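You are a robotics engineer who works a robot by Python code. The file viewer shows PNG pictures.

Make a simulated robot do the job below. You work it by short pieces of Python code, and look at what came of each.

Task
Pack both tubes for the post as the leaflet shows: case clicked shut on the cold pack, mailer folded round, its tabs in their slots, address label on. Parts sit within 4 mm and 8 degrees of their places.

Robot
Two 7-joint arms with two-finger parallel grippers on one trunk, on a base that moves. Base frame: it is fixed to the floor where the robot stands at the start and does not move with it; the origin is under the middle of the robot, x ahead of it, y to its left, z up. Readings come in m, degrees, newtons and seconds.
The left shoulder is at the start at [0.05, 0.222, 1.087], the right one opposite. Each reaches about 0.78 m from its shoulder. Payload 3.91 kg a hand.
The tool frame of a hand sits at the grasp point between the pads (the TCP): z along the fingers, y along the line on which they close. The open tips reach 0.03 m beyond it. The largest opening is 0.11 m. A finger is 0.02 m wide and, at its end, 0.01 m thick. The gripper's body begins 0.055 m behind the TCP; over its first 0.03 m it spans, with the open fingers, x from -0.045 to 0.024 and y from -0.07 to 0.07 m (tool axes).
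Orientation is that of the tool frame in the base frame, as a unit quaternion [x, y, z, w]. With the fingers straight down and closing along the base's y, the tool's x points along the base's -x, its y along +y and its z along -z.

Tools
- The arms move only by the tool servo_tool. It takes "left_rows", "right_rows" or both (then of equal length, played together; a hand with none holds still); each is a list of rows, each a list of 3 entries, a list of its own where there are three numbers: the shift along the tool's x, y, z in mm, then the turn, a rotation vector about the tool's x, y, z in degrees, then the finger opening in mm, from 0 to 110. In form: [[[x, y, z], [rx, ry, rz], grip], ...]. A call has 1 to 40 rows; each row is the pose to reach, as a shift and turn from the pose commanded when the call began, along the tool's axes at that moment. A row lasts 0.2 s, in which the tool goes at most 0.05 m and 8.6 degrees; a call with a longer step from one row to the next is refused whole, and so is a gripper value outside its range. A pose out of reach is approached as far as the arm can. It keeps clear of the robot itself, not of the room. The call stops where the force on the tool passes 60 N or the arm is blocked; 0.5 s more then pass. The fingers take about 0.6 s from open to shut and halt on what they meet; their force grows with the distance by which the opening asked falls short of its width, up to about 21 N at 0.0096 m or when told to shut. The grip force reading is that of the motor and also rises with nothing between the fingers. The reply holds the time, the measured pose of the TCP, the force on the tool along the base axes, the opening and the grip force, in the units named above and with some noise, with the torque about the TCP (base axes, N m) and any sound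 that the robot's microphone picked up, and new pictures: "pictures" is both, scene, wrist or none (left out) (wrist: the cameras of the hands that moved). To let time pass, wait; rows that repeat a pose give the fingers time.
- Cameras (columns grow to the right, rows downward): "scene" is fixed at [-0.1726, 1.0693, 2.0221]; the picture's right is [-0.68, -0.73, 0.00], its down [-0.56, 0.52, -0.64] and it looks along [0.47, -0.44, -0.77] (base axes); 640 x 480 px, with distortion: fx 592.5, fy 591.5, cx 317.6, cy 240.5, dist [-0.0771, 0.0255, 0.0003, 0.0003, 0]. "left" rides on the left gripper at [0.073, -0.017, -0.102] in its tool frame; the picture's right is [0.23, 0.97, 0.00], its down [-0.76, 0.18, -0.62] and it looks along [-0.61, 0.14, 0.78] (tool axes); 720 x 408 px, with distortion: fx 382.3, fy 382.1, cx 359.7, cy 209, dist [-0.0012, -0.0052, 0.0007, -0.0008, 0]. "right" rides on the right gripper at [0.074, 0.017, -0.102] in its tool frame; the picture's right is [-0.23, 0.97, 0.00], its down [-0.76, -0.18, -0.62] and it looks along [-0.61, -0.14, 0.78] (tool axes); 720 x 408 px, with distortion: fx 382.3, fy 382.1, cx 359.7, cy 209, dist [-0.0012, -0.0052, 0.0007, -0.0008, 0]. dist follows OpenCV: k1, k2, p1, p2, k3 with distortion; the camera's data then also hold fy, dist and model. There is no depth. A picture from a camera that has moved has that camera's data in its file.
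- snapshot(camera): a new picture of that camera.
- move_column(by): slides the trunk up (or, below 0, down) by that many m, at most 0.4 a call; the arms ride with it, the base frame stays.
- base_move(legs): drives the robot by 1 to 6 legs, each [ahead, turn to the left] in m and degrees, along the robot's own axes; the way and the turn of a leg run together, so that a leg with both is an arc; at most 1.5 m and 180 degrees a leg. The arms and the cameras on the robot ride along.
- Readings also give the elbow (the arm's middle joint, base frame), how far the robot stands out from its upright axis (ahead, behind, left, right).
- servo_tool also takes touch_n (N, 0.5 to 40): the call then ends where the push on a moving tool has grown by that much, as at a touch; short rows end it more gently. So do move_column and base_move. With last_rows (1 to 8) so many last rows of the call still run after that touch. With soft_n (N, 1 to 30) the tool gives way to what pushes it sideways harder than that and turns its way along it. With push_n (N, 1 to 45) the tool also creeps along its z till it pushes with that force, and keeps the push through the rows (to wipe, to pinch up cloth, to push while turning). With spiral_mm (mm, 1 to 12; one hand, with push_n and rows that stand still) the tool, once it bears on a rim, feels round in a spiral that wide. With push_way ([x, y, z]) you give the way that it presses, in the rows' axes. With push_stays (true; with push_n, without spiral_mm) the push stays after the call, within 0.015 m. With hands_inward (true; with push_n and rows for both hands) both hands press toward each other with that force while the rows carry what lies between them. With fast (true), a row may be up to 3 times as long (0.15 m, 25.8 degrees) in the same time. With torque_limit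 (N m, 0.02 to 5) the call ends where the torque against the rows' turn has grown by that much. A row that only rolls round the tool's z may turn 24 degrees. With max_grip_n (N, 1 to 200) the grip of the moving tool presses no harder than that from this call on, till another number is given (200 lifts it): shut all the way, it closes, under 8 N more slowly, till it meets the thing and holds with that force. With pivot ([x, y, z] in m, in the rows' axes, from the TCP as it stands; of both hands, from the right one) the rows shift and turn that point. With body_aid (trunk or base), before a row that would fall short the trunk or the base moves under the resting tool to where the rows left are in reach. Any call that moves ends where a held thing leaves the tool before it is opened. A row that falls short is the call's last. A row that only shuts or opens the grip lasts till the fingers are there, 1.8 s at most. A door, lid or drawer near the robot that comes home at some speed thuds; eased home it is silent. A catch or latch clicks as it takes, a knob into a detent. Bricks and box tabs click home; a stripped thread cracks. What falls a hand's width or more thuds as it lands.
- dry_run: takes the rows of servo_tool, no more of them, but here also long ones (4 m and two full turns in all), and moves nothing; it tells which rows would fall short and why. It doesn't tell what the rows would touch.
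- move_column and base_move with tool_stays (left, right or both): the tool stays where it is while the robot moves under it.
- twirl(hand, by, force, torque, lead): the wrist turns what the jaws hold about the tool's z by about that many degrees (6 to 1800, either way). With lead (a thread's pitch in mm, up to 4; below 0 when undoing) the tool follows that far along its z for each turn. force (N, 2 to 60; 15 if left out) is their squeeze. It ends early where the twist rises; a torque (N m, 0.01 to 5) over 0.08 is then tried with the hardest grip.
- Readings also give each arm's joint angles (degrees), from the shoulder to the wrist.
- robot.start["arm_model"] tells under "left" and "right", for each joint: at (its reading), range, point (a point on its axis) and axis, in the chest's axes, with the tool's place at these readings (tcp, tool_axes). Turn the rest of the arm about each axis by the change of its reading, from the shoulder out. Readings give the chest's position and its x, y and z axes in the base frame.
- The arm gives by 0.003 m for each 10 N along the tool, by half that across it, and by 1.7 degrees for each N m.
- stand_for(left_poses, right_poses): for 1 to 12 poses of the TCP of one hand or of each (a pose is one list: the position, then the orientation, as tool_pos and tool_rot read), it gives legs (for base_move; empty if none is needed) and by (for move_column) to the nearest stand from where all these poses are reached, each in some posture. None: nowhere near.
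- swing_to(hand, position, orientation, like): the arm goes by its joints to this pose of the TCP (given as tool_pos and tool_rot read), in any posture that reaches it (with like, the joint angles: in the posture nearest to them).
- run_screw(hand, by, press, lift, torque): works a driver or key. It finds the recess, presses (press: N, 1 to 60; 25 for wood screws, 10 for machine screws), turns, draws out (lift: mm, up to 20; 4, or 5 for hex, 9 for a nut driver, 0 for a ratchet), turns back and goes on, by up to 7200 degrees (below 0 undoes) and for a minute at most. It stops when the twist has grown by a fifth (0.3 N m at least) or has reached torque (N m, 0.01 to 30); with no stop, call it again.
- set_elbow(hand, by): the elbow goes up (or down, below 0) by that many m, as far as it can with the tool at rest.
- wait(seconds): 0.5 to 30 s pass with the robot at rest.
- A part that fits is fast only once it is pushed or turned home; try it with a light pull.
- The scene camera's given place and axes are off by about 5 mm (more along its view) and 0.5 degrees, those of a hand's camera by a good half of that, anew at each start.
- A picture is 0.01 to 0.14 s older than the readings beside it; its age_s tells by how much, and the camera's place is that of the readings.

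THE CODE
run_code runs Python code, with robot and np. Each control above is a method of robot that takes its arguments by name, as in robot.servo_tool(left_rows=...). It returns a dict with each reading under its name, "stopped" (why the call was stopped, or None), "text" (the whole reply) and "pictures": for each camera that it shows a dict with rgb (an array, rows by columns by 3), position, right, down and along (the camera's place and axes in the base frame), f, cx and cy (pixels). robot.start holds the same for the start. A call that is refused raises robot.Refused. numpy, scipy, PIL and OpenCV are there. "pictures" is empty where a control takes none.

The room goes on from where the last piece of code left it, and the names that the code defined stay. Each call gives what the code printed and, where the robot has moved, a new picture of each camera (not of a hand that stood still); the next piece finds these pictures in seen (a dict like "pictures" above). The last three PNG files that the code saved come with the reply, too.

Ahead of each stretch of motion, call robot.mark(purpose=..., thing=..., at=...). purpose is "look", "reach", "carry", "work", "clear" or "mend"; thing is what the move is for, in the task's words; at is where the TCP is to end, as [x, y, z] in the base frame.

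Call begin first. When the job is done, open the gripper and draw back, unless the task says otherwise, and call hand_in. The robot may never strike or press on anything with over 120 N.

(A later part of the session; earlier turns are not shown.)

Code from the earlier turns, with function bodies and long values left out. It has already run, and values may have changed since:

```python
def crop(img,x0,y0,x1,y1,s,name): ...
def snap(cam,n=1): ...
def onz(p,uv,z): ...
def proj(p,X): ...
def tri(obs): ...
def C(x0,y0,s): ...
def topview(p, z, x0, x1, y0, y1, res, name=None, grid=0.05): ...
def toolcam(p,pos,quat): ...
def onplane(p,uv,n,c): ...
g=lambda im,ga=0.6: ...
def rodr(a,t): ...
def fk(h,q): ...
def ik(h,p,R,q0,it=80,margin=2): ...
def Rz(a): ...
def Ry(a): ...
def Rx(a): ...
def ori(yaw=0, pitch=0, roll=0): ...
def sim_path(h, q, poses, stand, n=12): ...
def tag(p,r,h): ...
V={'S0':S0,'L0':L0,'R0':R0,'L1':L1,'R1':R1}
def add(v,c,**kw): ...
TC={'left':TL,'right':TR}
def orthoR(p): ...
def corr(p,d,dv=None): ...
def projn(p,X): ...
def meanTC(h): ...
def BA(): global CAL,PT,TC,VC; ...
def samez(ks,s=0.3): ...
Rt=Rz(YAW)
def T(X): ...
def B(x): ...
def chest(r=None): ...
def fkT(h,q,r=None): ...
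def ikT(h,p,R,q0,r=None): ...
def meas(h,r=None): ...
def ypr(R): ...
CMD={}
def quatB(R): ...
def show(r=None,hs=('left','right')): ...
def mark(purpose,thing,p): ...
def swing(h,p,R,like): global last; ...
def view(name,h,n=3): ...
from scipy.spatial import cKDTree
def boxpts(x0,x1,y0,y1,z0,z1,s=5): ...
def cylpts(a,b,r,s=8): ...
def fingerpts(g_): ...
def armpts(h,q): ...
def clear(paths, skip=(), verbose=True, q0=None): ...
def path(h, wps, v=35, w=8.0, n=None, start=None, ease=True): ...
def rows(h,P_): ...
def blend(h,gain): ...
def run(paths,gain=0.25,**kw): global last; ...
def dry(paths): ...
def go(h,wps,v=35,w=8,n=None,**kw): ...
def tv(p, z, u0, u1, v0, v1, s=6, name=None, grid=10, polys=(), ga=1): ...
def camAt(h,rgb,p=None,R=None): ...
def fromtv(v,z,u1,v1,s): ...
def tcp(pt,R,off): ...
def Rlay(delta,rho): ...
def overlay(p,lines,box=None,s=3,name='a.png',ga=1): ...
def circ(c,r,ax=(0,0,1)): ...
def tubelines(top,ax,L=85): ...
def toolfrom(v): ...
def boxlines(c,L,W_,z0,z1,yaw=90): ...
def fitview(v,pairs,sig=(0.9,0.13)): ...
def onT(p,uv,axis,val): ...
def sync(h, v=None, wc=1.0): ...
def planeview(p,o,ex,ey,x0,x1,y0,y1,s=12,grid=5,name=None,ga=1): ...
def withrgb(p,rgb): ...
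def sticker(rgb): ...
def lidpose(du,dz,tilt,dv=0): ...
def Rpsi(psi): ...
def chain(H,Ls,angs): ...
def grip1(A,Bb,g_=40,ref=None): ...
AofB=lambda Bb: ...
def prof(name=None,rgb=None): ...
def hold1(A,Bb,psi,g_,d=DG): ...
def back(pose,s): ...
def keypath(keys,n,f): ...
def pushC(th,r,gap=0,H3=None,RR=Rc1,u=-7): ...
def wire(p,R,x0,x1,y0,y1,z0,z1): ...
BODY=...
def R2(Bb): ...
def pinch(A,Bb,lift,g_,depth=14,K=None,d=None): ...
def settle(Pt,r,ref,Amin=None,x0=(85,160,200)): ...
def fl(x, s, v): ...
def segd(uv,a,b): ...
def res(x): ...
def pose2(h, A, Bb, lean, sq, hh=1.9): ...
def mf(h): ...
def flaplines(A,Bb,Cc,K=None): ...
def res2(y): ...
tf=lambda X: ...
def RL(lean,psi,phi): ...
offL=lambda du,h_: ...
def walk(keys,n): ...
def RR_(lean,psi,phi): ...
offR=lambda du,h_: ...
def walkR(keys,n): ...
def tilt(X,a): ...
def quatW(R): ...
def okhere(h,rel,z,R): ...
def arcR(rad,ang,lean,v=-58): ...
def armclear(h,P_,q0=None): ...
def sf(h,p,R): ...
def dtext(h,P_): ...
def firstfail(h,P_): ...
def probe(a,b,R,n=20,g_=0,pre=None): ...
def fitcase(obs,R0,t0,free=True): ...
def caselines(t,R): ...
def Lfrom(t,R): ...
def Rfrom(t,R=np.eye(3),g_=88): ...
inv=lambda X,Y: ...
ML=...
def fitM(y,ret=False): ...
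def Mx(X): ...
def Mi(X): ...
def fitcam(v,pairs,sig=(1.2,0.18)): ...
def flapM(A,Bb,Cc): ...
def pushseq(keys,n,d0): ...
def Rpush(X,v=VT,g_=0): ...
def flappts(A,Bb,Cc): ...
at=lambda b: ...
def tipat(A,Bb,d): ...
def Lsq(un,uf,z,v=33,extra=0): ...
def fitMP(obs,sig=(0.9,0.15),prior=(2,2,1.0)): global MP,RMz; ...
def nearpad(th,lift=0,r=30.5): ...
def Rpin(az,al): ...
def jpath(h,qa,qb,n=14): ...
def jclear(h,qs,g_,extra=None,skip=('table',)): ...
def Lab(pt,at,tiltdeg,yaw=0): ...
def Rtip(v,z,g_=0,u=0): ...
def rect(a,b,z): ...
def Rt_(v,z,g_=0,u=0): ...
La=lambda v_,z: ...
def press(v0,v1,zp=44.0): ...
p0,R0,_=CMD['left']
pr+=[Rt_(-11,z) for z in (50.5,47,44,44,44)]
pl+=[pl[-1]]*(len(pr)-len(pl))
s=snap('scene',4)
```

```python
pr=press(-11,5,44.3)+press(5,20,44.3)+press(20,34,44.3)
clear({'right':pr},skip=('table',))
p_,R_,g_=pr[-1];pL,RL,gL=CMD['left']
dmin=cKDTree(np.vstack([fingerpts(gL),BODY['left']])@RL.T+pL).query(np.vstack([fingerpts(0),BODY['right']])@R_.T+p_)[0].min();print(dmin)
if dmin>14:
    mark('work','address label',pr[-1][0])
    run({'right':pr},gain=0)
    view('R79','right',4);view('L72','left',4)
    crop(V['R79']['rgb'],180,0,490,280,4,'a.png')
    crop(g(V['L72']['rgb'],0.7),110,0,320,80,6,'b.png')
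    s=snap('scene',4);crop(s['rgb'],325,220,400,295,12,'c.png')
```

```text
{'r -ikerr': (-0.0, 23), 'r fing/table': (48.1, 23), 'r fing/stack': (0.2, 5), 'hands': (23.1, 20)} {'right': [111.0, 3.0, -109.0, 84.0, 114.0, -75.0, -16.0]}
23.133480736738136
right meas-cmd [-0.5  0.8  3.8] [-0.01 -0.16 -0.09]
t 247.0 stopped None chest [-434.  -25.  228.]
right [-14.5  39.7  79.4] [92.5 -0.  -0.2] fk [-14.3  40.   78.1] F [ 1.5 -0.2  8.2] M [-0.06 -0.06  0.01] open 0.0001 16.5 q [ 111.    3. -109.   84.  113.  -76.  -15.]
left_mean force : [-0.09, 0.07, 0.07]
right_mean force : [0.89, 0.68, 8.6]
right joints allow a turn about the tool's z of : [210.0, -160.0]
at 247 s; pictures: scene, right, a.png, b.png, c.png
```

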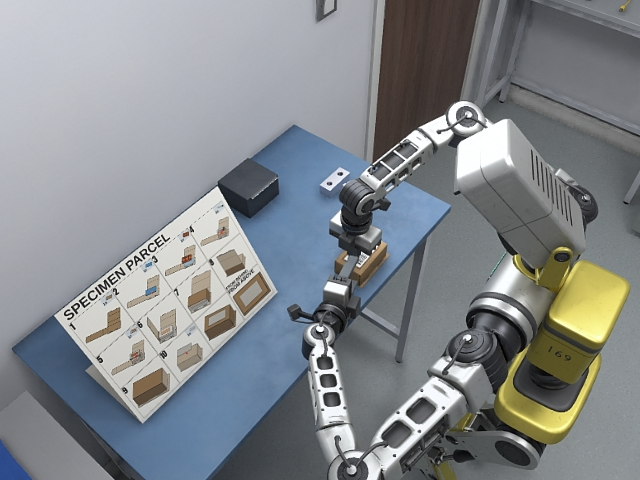

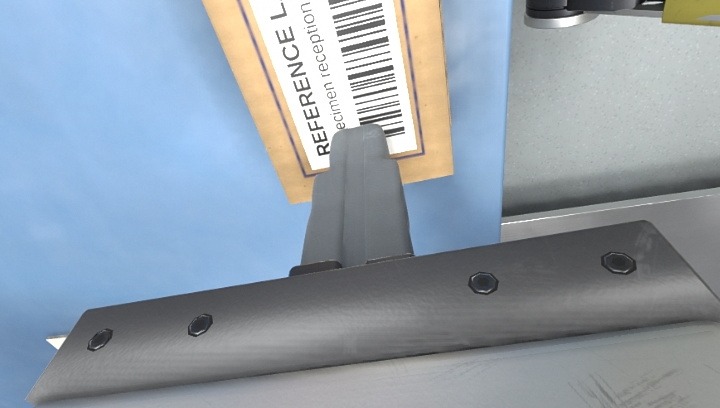

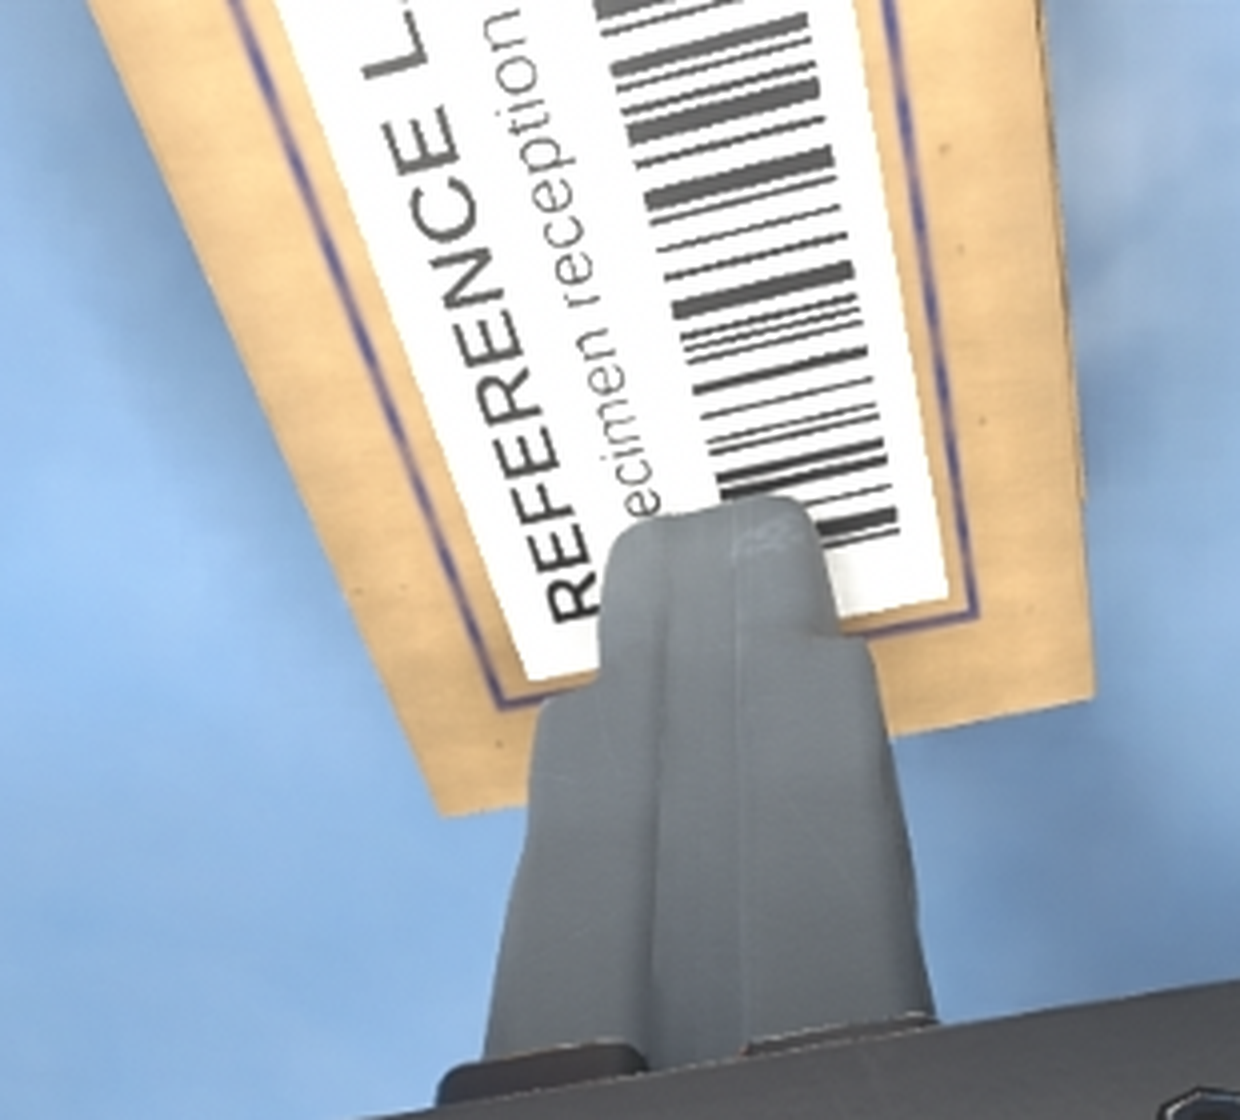

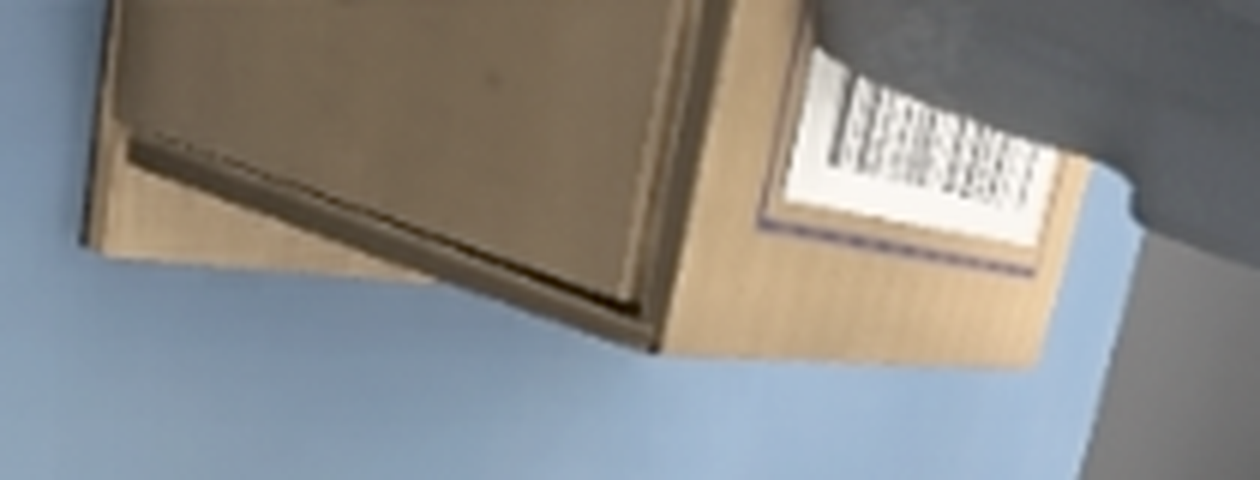

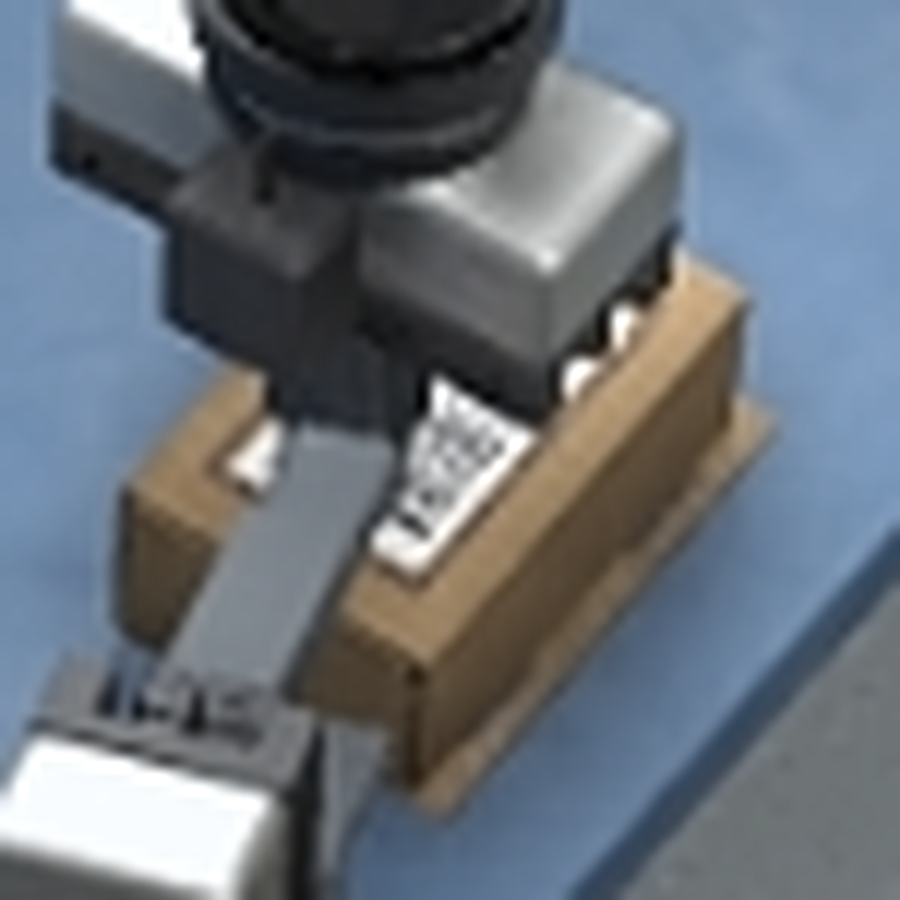

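```python
c4=C(180,0,4)
fitcam('R79',[((25.5,44.4,48.3),c4(502,707)),((-25.5,44.4,48.3),c4(975,613)),((36.8,58.1,48.3),c4(441,820)),((-36.8,58.1,48.3),c4(1095,694))])
for uv in [(502,707),(975,613),(528,683),(949,597),(273,0),(234,0),(855,0),(888,0)]:print(uv,Mi(onT(VC['R79'],c4(*uv),2,48.4)).round(1))
t=corr(TC['right'],CAL['right'])
def camat(p,R):
    Rb=Rt@R;q=dict(VC['R79']);q['position']=B(p)+Rb@t['position']
    for k in('right','down','along'):q[k]=Rb@np.array(t[k])
    return q
pts=np.vstack([rect(36.8,58.1,48.3)[:4],Mx([ML['NR'],ML['NL']])])
for p_,yw in [((-75,-45,165),70),((-70,-55,160),65),((-80,-60,160),75)]:
    cm=camat(np.array(p_,float),ori(yw,0));print(p_,yw,Mi(T(cm['position'])).round(),projn(cm,B(pts)).round().tolist())
    clear({'right':[(np.array(p_,float),ori(yw,0),80)]},skip=('table',))
```

```text
R79 fit [-0.19 -0.25 -0.02  0.01  0.04  0.02] res [-0.5 -0.5 -0.3 -0.8  0.7  0.4  0.2  0.9]
(502, 707) [25.3 44.6 48.4]
(975, 613) [-25.6  44.7  48.4]
(528, 683) [21.7 42.4 48.4]
(949, 597) [-23.2  42.3  48.4]
(273, 0) [ 21.6 -24.1  48.4]
(234, 0) [ 24.6 -24.8  48.4]
(855, 0) [-23.6 -13.4  48.4]
(888, 0) [-26.1 -12.8  48.4]
(-75, -45, 165) 70 [-112. -108.  272.] [[330.0, 250.0], [408.0, 210.0], [306.0, 86.0], [222.0, 149.0], [314.0, 45.0], [410.0, 172.0]]
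{'r -ikerr': (-0.0, 0)} {'right': [127.0, 21.0, -106.0, 107.0, 122.0, -80.0, 10.0]}
(-70, -55, 160) 65 [-113. -114.  267.] [[358.0, 260.0], [434.0, 215.0], [325.0, 101.0], [246.0, 169.0], [328.0, 59.0], [433.0, 177.0]]
{'r -ikerr': (-0.0, 0)} {'right': [127.0, 23.0, -107.0, 107.0, 122.0, -79.0, 14.0]}
(-80, -60, 160) 75 [-112. -127.  267.] [[319.0, 266.0], [398.0, 232.0], [311.0, 109.0], [220.0, 162.0], [319.0, 67.0], [402.0, 194.0]]
{'r -ikerr': (-0.0, 0)} {'right': [126.0, 24.0, -106.0, 110.0, 121.0, -80.0, 6.0]}
at 247 s; pictures: none, as the robot has not moved
```

```python
pr=[Rt_(34,48),Rt_(34,55)]
pr+=path('right',[Rt_(24,80,6),((-75,-35,175),ori(72,0),80)],n=7,start=pr[-1])
clear({'right':pr},skip=('table',))
mark('clear','mailer',pr[-1][0])
run({'right':pr},gain=0)
view('R80','right',5);view('L73','left',4)
crop(V['R80']['rgb'],200,20,440,260,5,'a.png')
crop(g(V['L73']['rgb'],0.7),110,0,320,80,6,'b.png')
s=snap('scene',4);crop(s['rgb'],0,100,470,450,3,'c.png')
```

```text
{'r -ikerr': (-0.1, 1), 'r fing/stack': (1.2, 0), 'hands': (23.1, 1)} {'right': [127.0, 19.0, -105.0, 104.0, 124.0, -81.0, 8.0]}
right meas-cmd [-0.7  0.1  0.8] [ 0.02 -0.26 -0.07]
t 249.2 stopped None chest [-433.  -26.  227.]
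right [-75.7 -34.9 175.8] [71.9  0.1 -0.2] fk [-75.6 -34.6 175. ] F [-0.7  0.6 -1.1] M [-0.04 -0.    0.04] open 0.0804 0.1 q [ 127.   19. -105.  105.  124.  -81.    9.]
right joints allow a turn about the tool's z of : [190.0, -190.0]
at 249 s; pictures: scene, right, a.png, b.png, c.png
```

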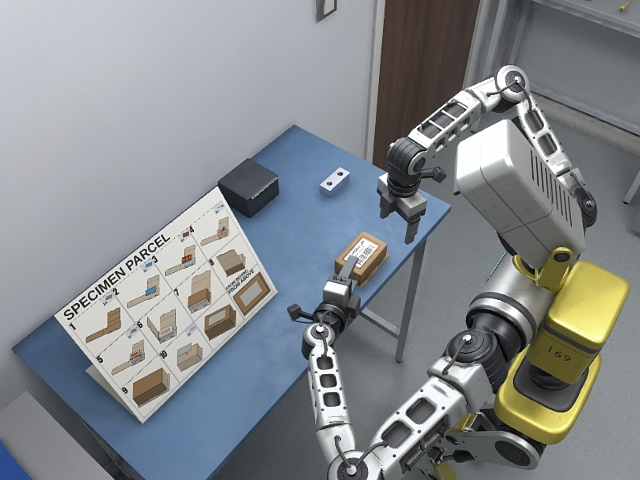

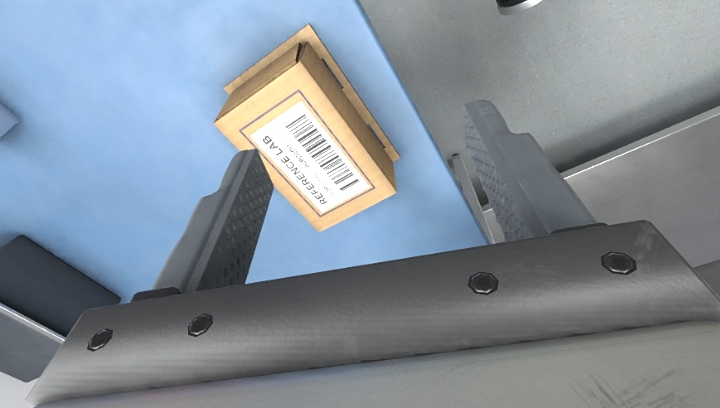

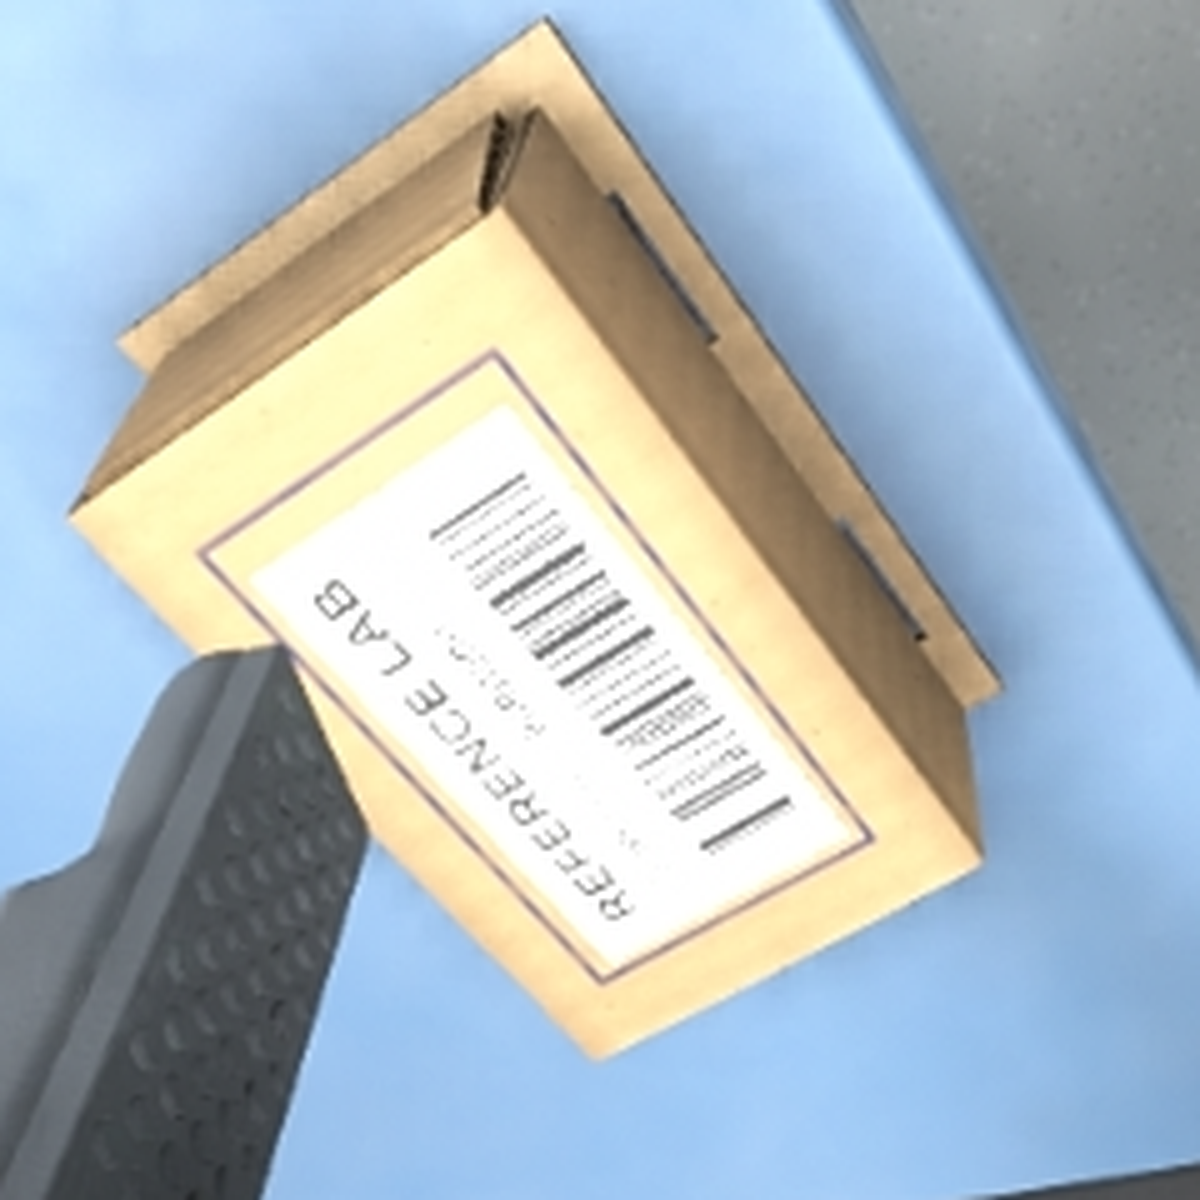

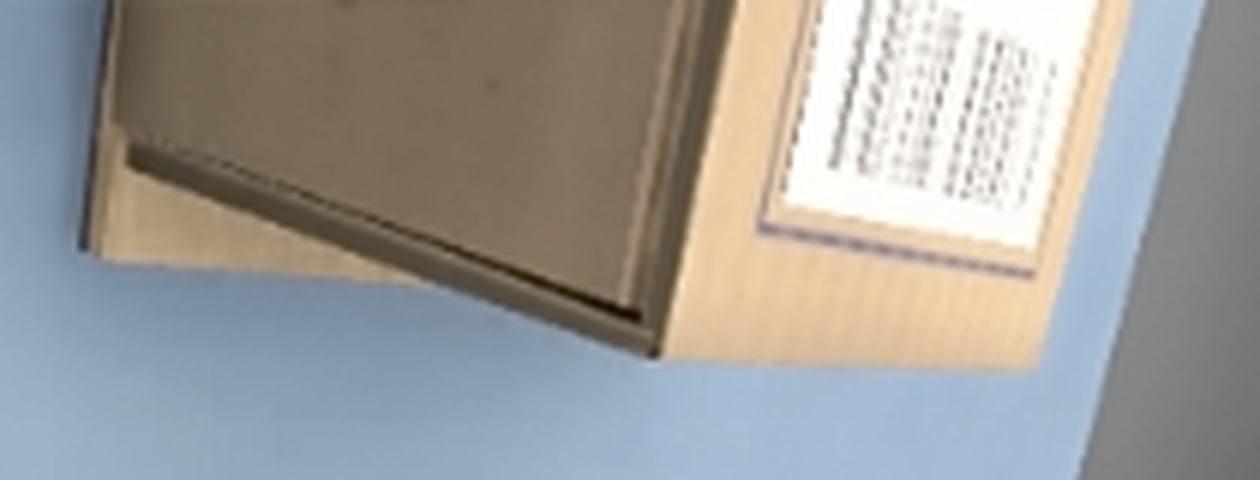

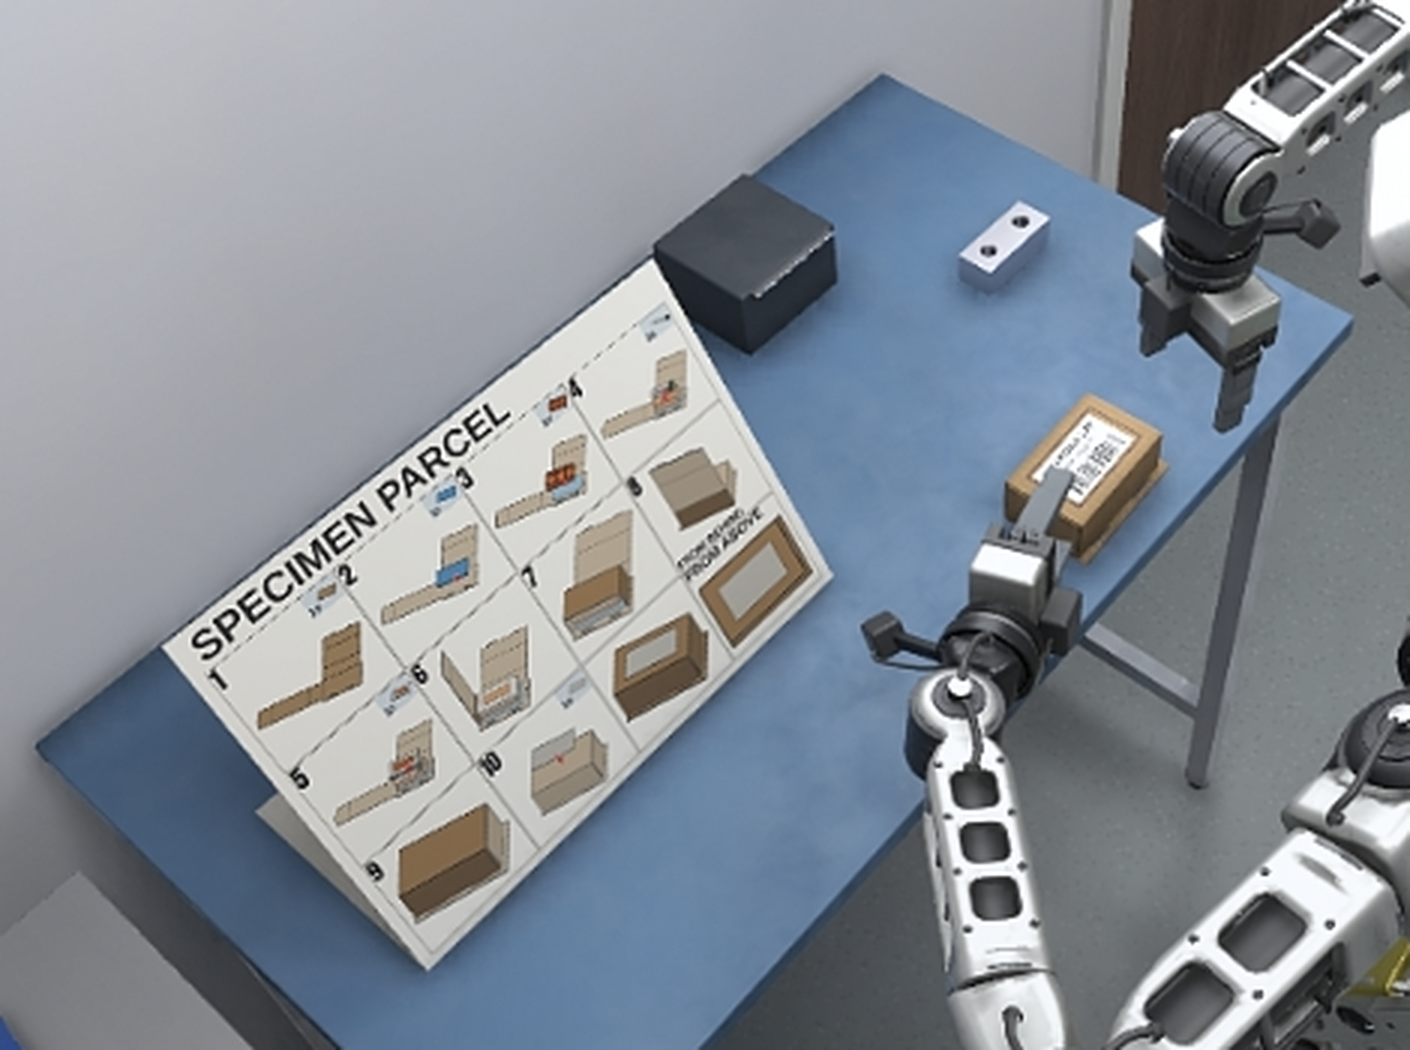

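```python
last=robot.wait(seconds=2);show()
view('R81','right',5)
c5=C(200,20,5)
fitcam('R80',[((25.5,44.4,48.3),c5(603,981)),((-25.5,44.4,48.3),c5(871,838)),((25.5,-44.4,48.3),c5(200,553)),((-25.5,-44.4,48.3),c5(495,351)),('NR',c5(546,19)),('NL',c5(1003,689))])
L4=np.array([Mi(onT(VC['R80'],c5(*uv),2,48.4)) for uv in [(250,575),(508,402),(845,836),(608,963)]]);print(L4.round(1),L4.mean(0).round(1))
print('change',np.abs(V['R81']['rgb'][20:240,210:405].astype(float)-V['R80']['rgb'][20:240,210:405]).mean())
crop(V['R81']['rgb'],200,20,440,260,4,'a.png')
s=snap('scene',4);s0=robot.start['pictures']['scene']['rgb']
crop(np.hstack([s0[100:450,:470],s['rgb'][100:450,:470]]),0,0,940,350,1.7,'b.png')
```

```text
t 251.2 stopped None chest [-433.  -26.  227.]
left [-68.  134.1 130.3] [-161.6    3.9   80.6] fk [-68.1 133.9 130.3] F [-0.3  0.3  0.2] M [-0.01  0.01  0.04] open 0.0603 0.0 q [ 59.  82. -71. 127. -17.  29.   6.]
right [-75.4 -34.8 175.6] [71.9  0.2 -0.3] fk [-74.9 -34.9 175.2] F [ 0.2  0.9 -0.3] M [ 0.02 -0.04 -0.02] open 0.0804 0.0 q [ 127.   19. -105.  104.  124.  -81.    9.]
left_mean force : [0.05, 0.07, 0.02]
right_mean force : [-0.02, -0.05, -0.09]
R80 fit [ 0.32  0.84 -1.08 -0.09 -0.07  0.21] res [-0.3 -0.5  0.5 -0.6  0.3  0.4  0.2  0.3 -0.7  0.2  0.1 -0. ]
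[[ 22.  -38.6  48.4]
 [-22.7 -38.5  48.4]
 [-21.9  42.2  48.4]
 [ 22.6  42.3  48.4]] [ 0.   1.8 48.4]
change 3.0137995337995336
at 251 s; pictures: scene, a.png, b.png
```

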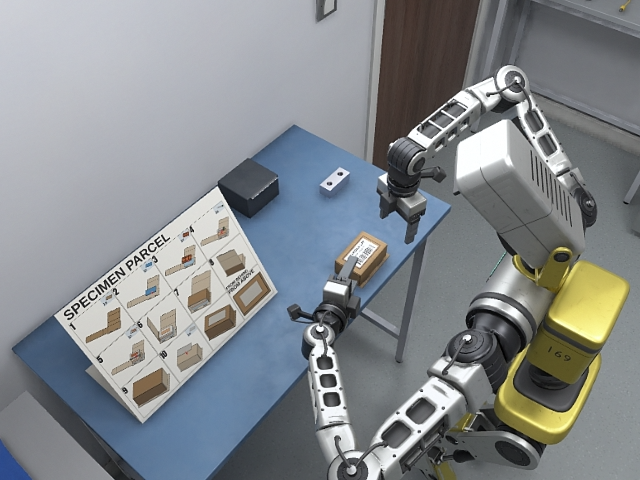

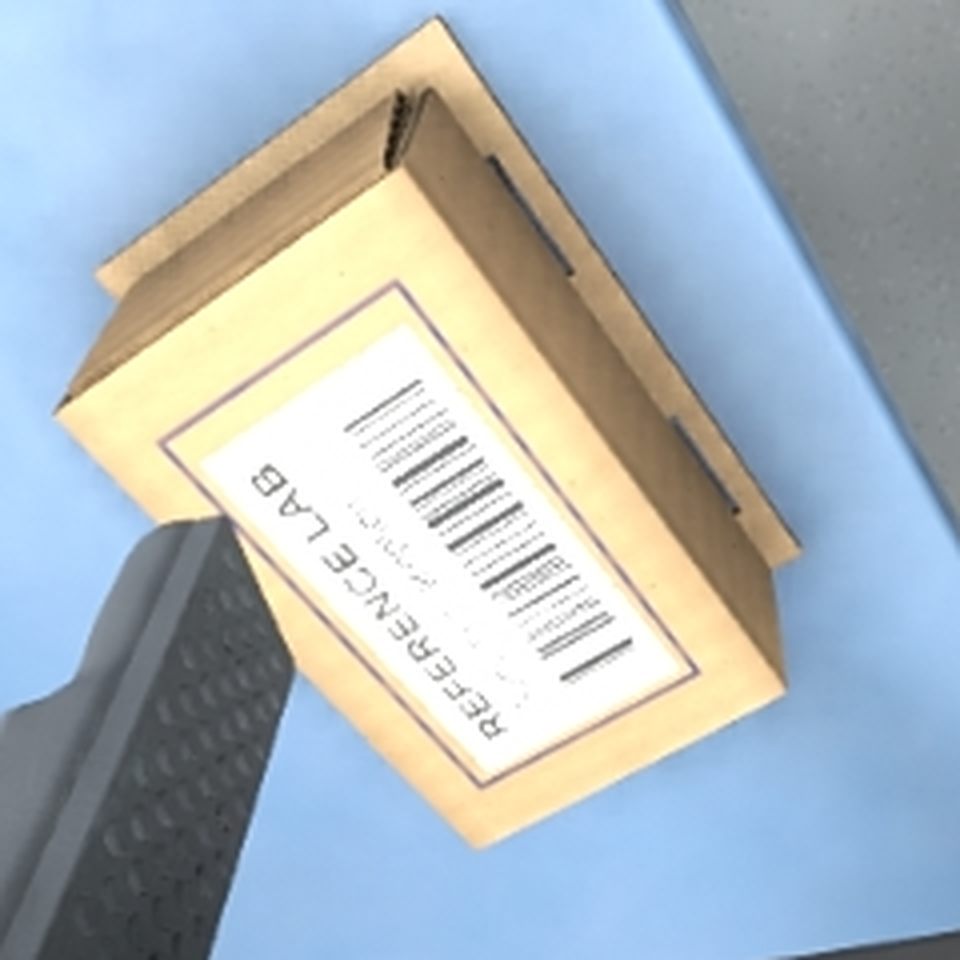

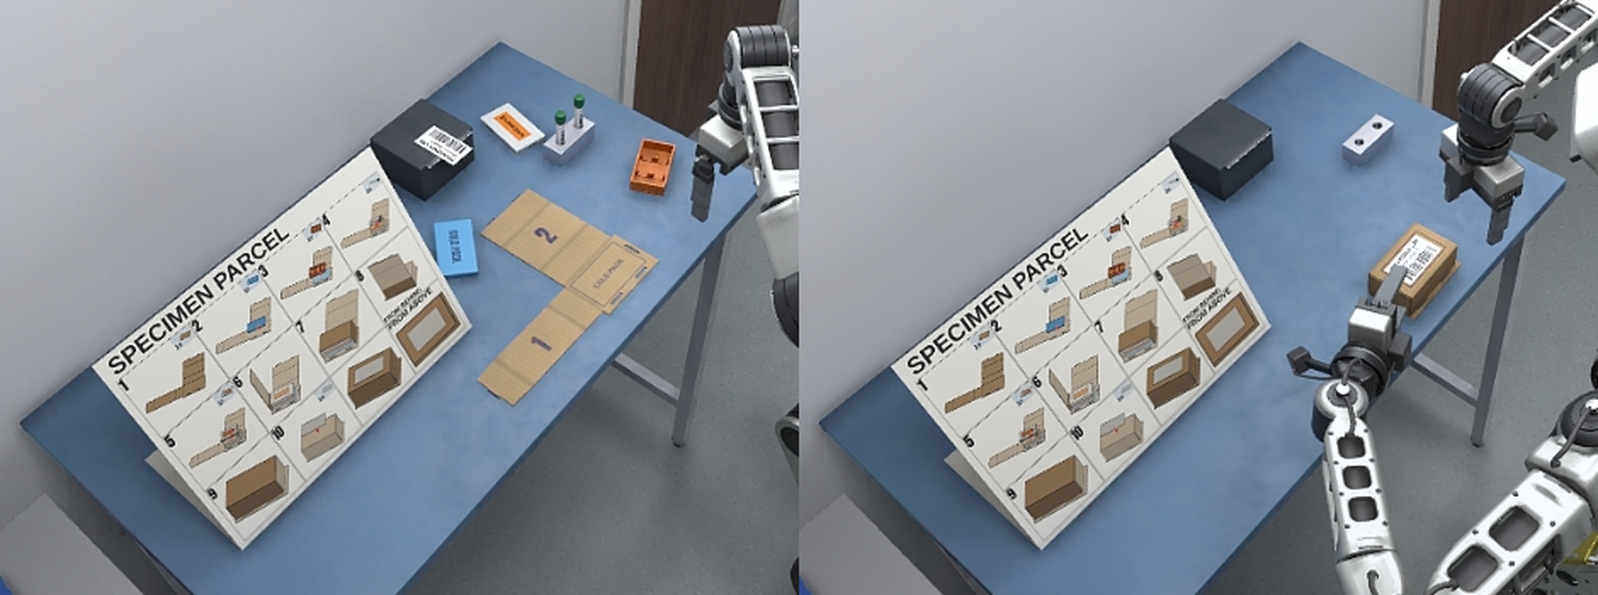

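Request:
hand_in()

```text
Handed in.
```

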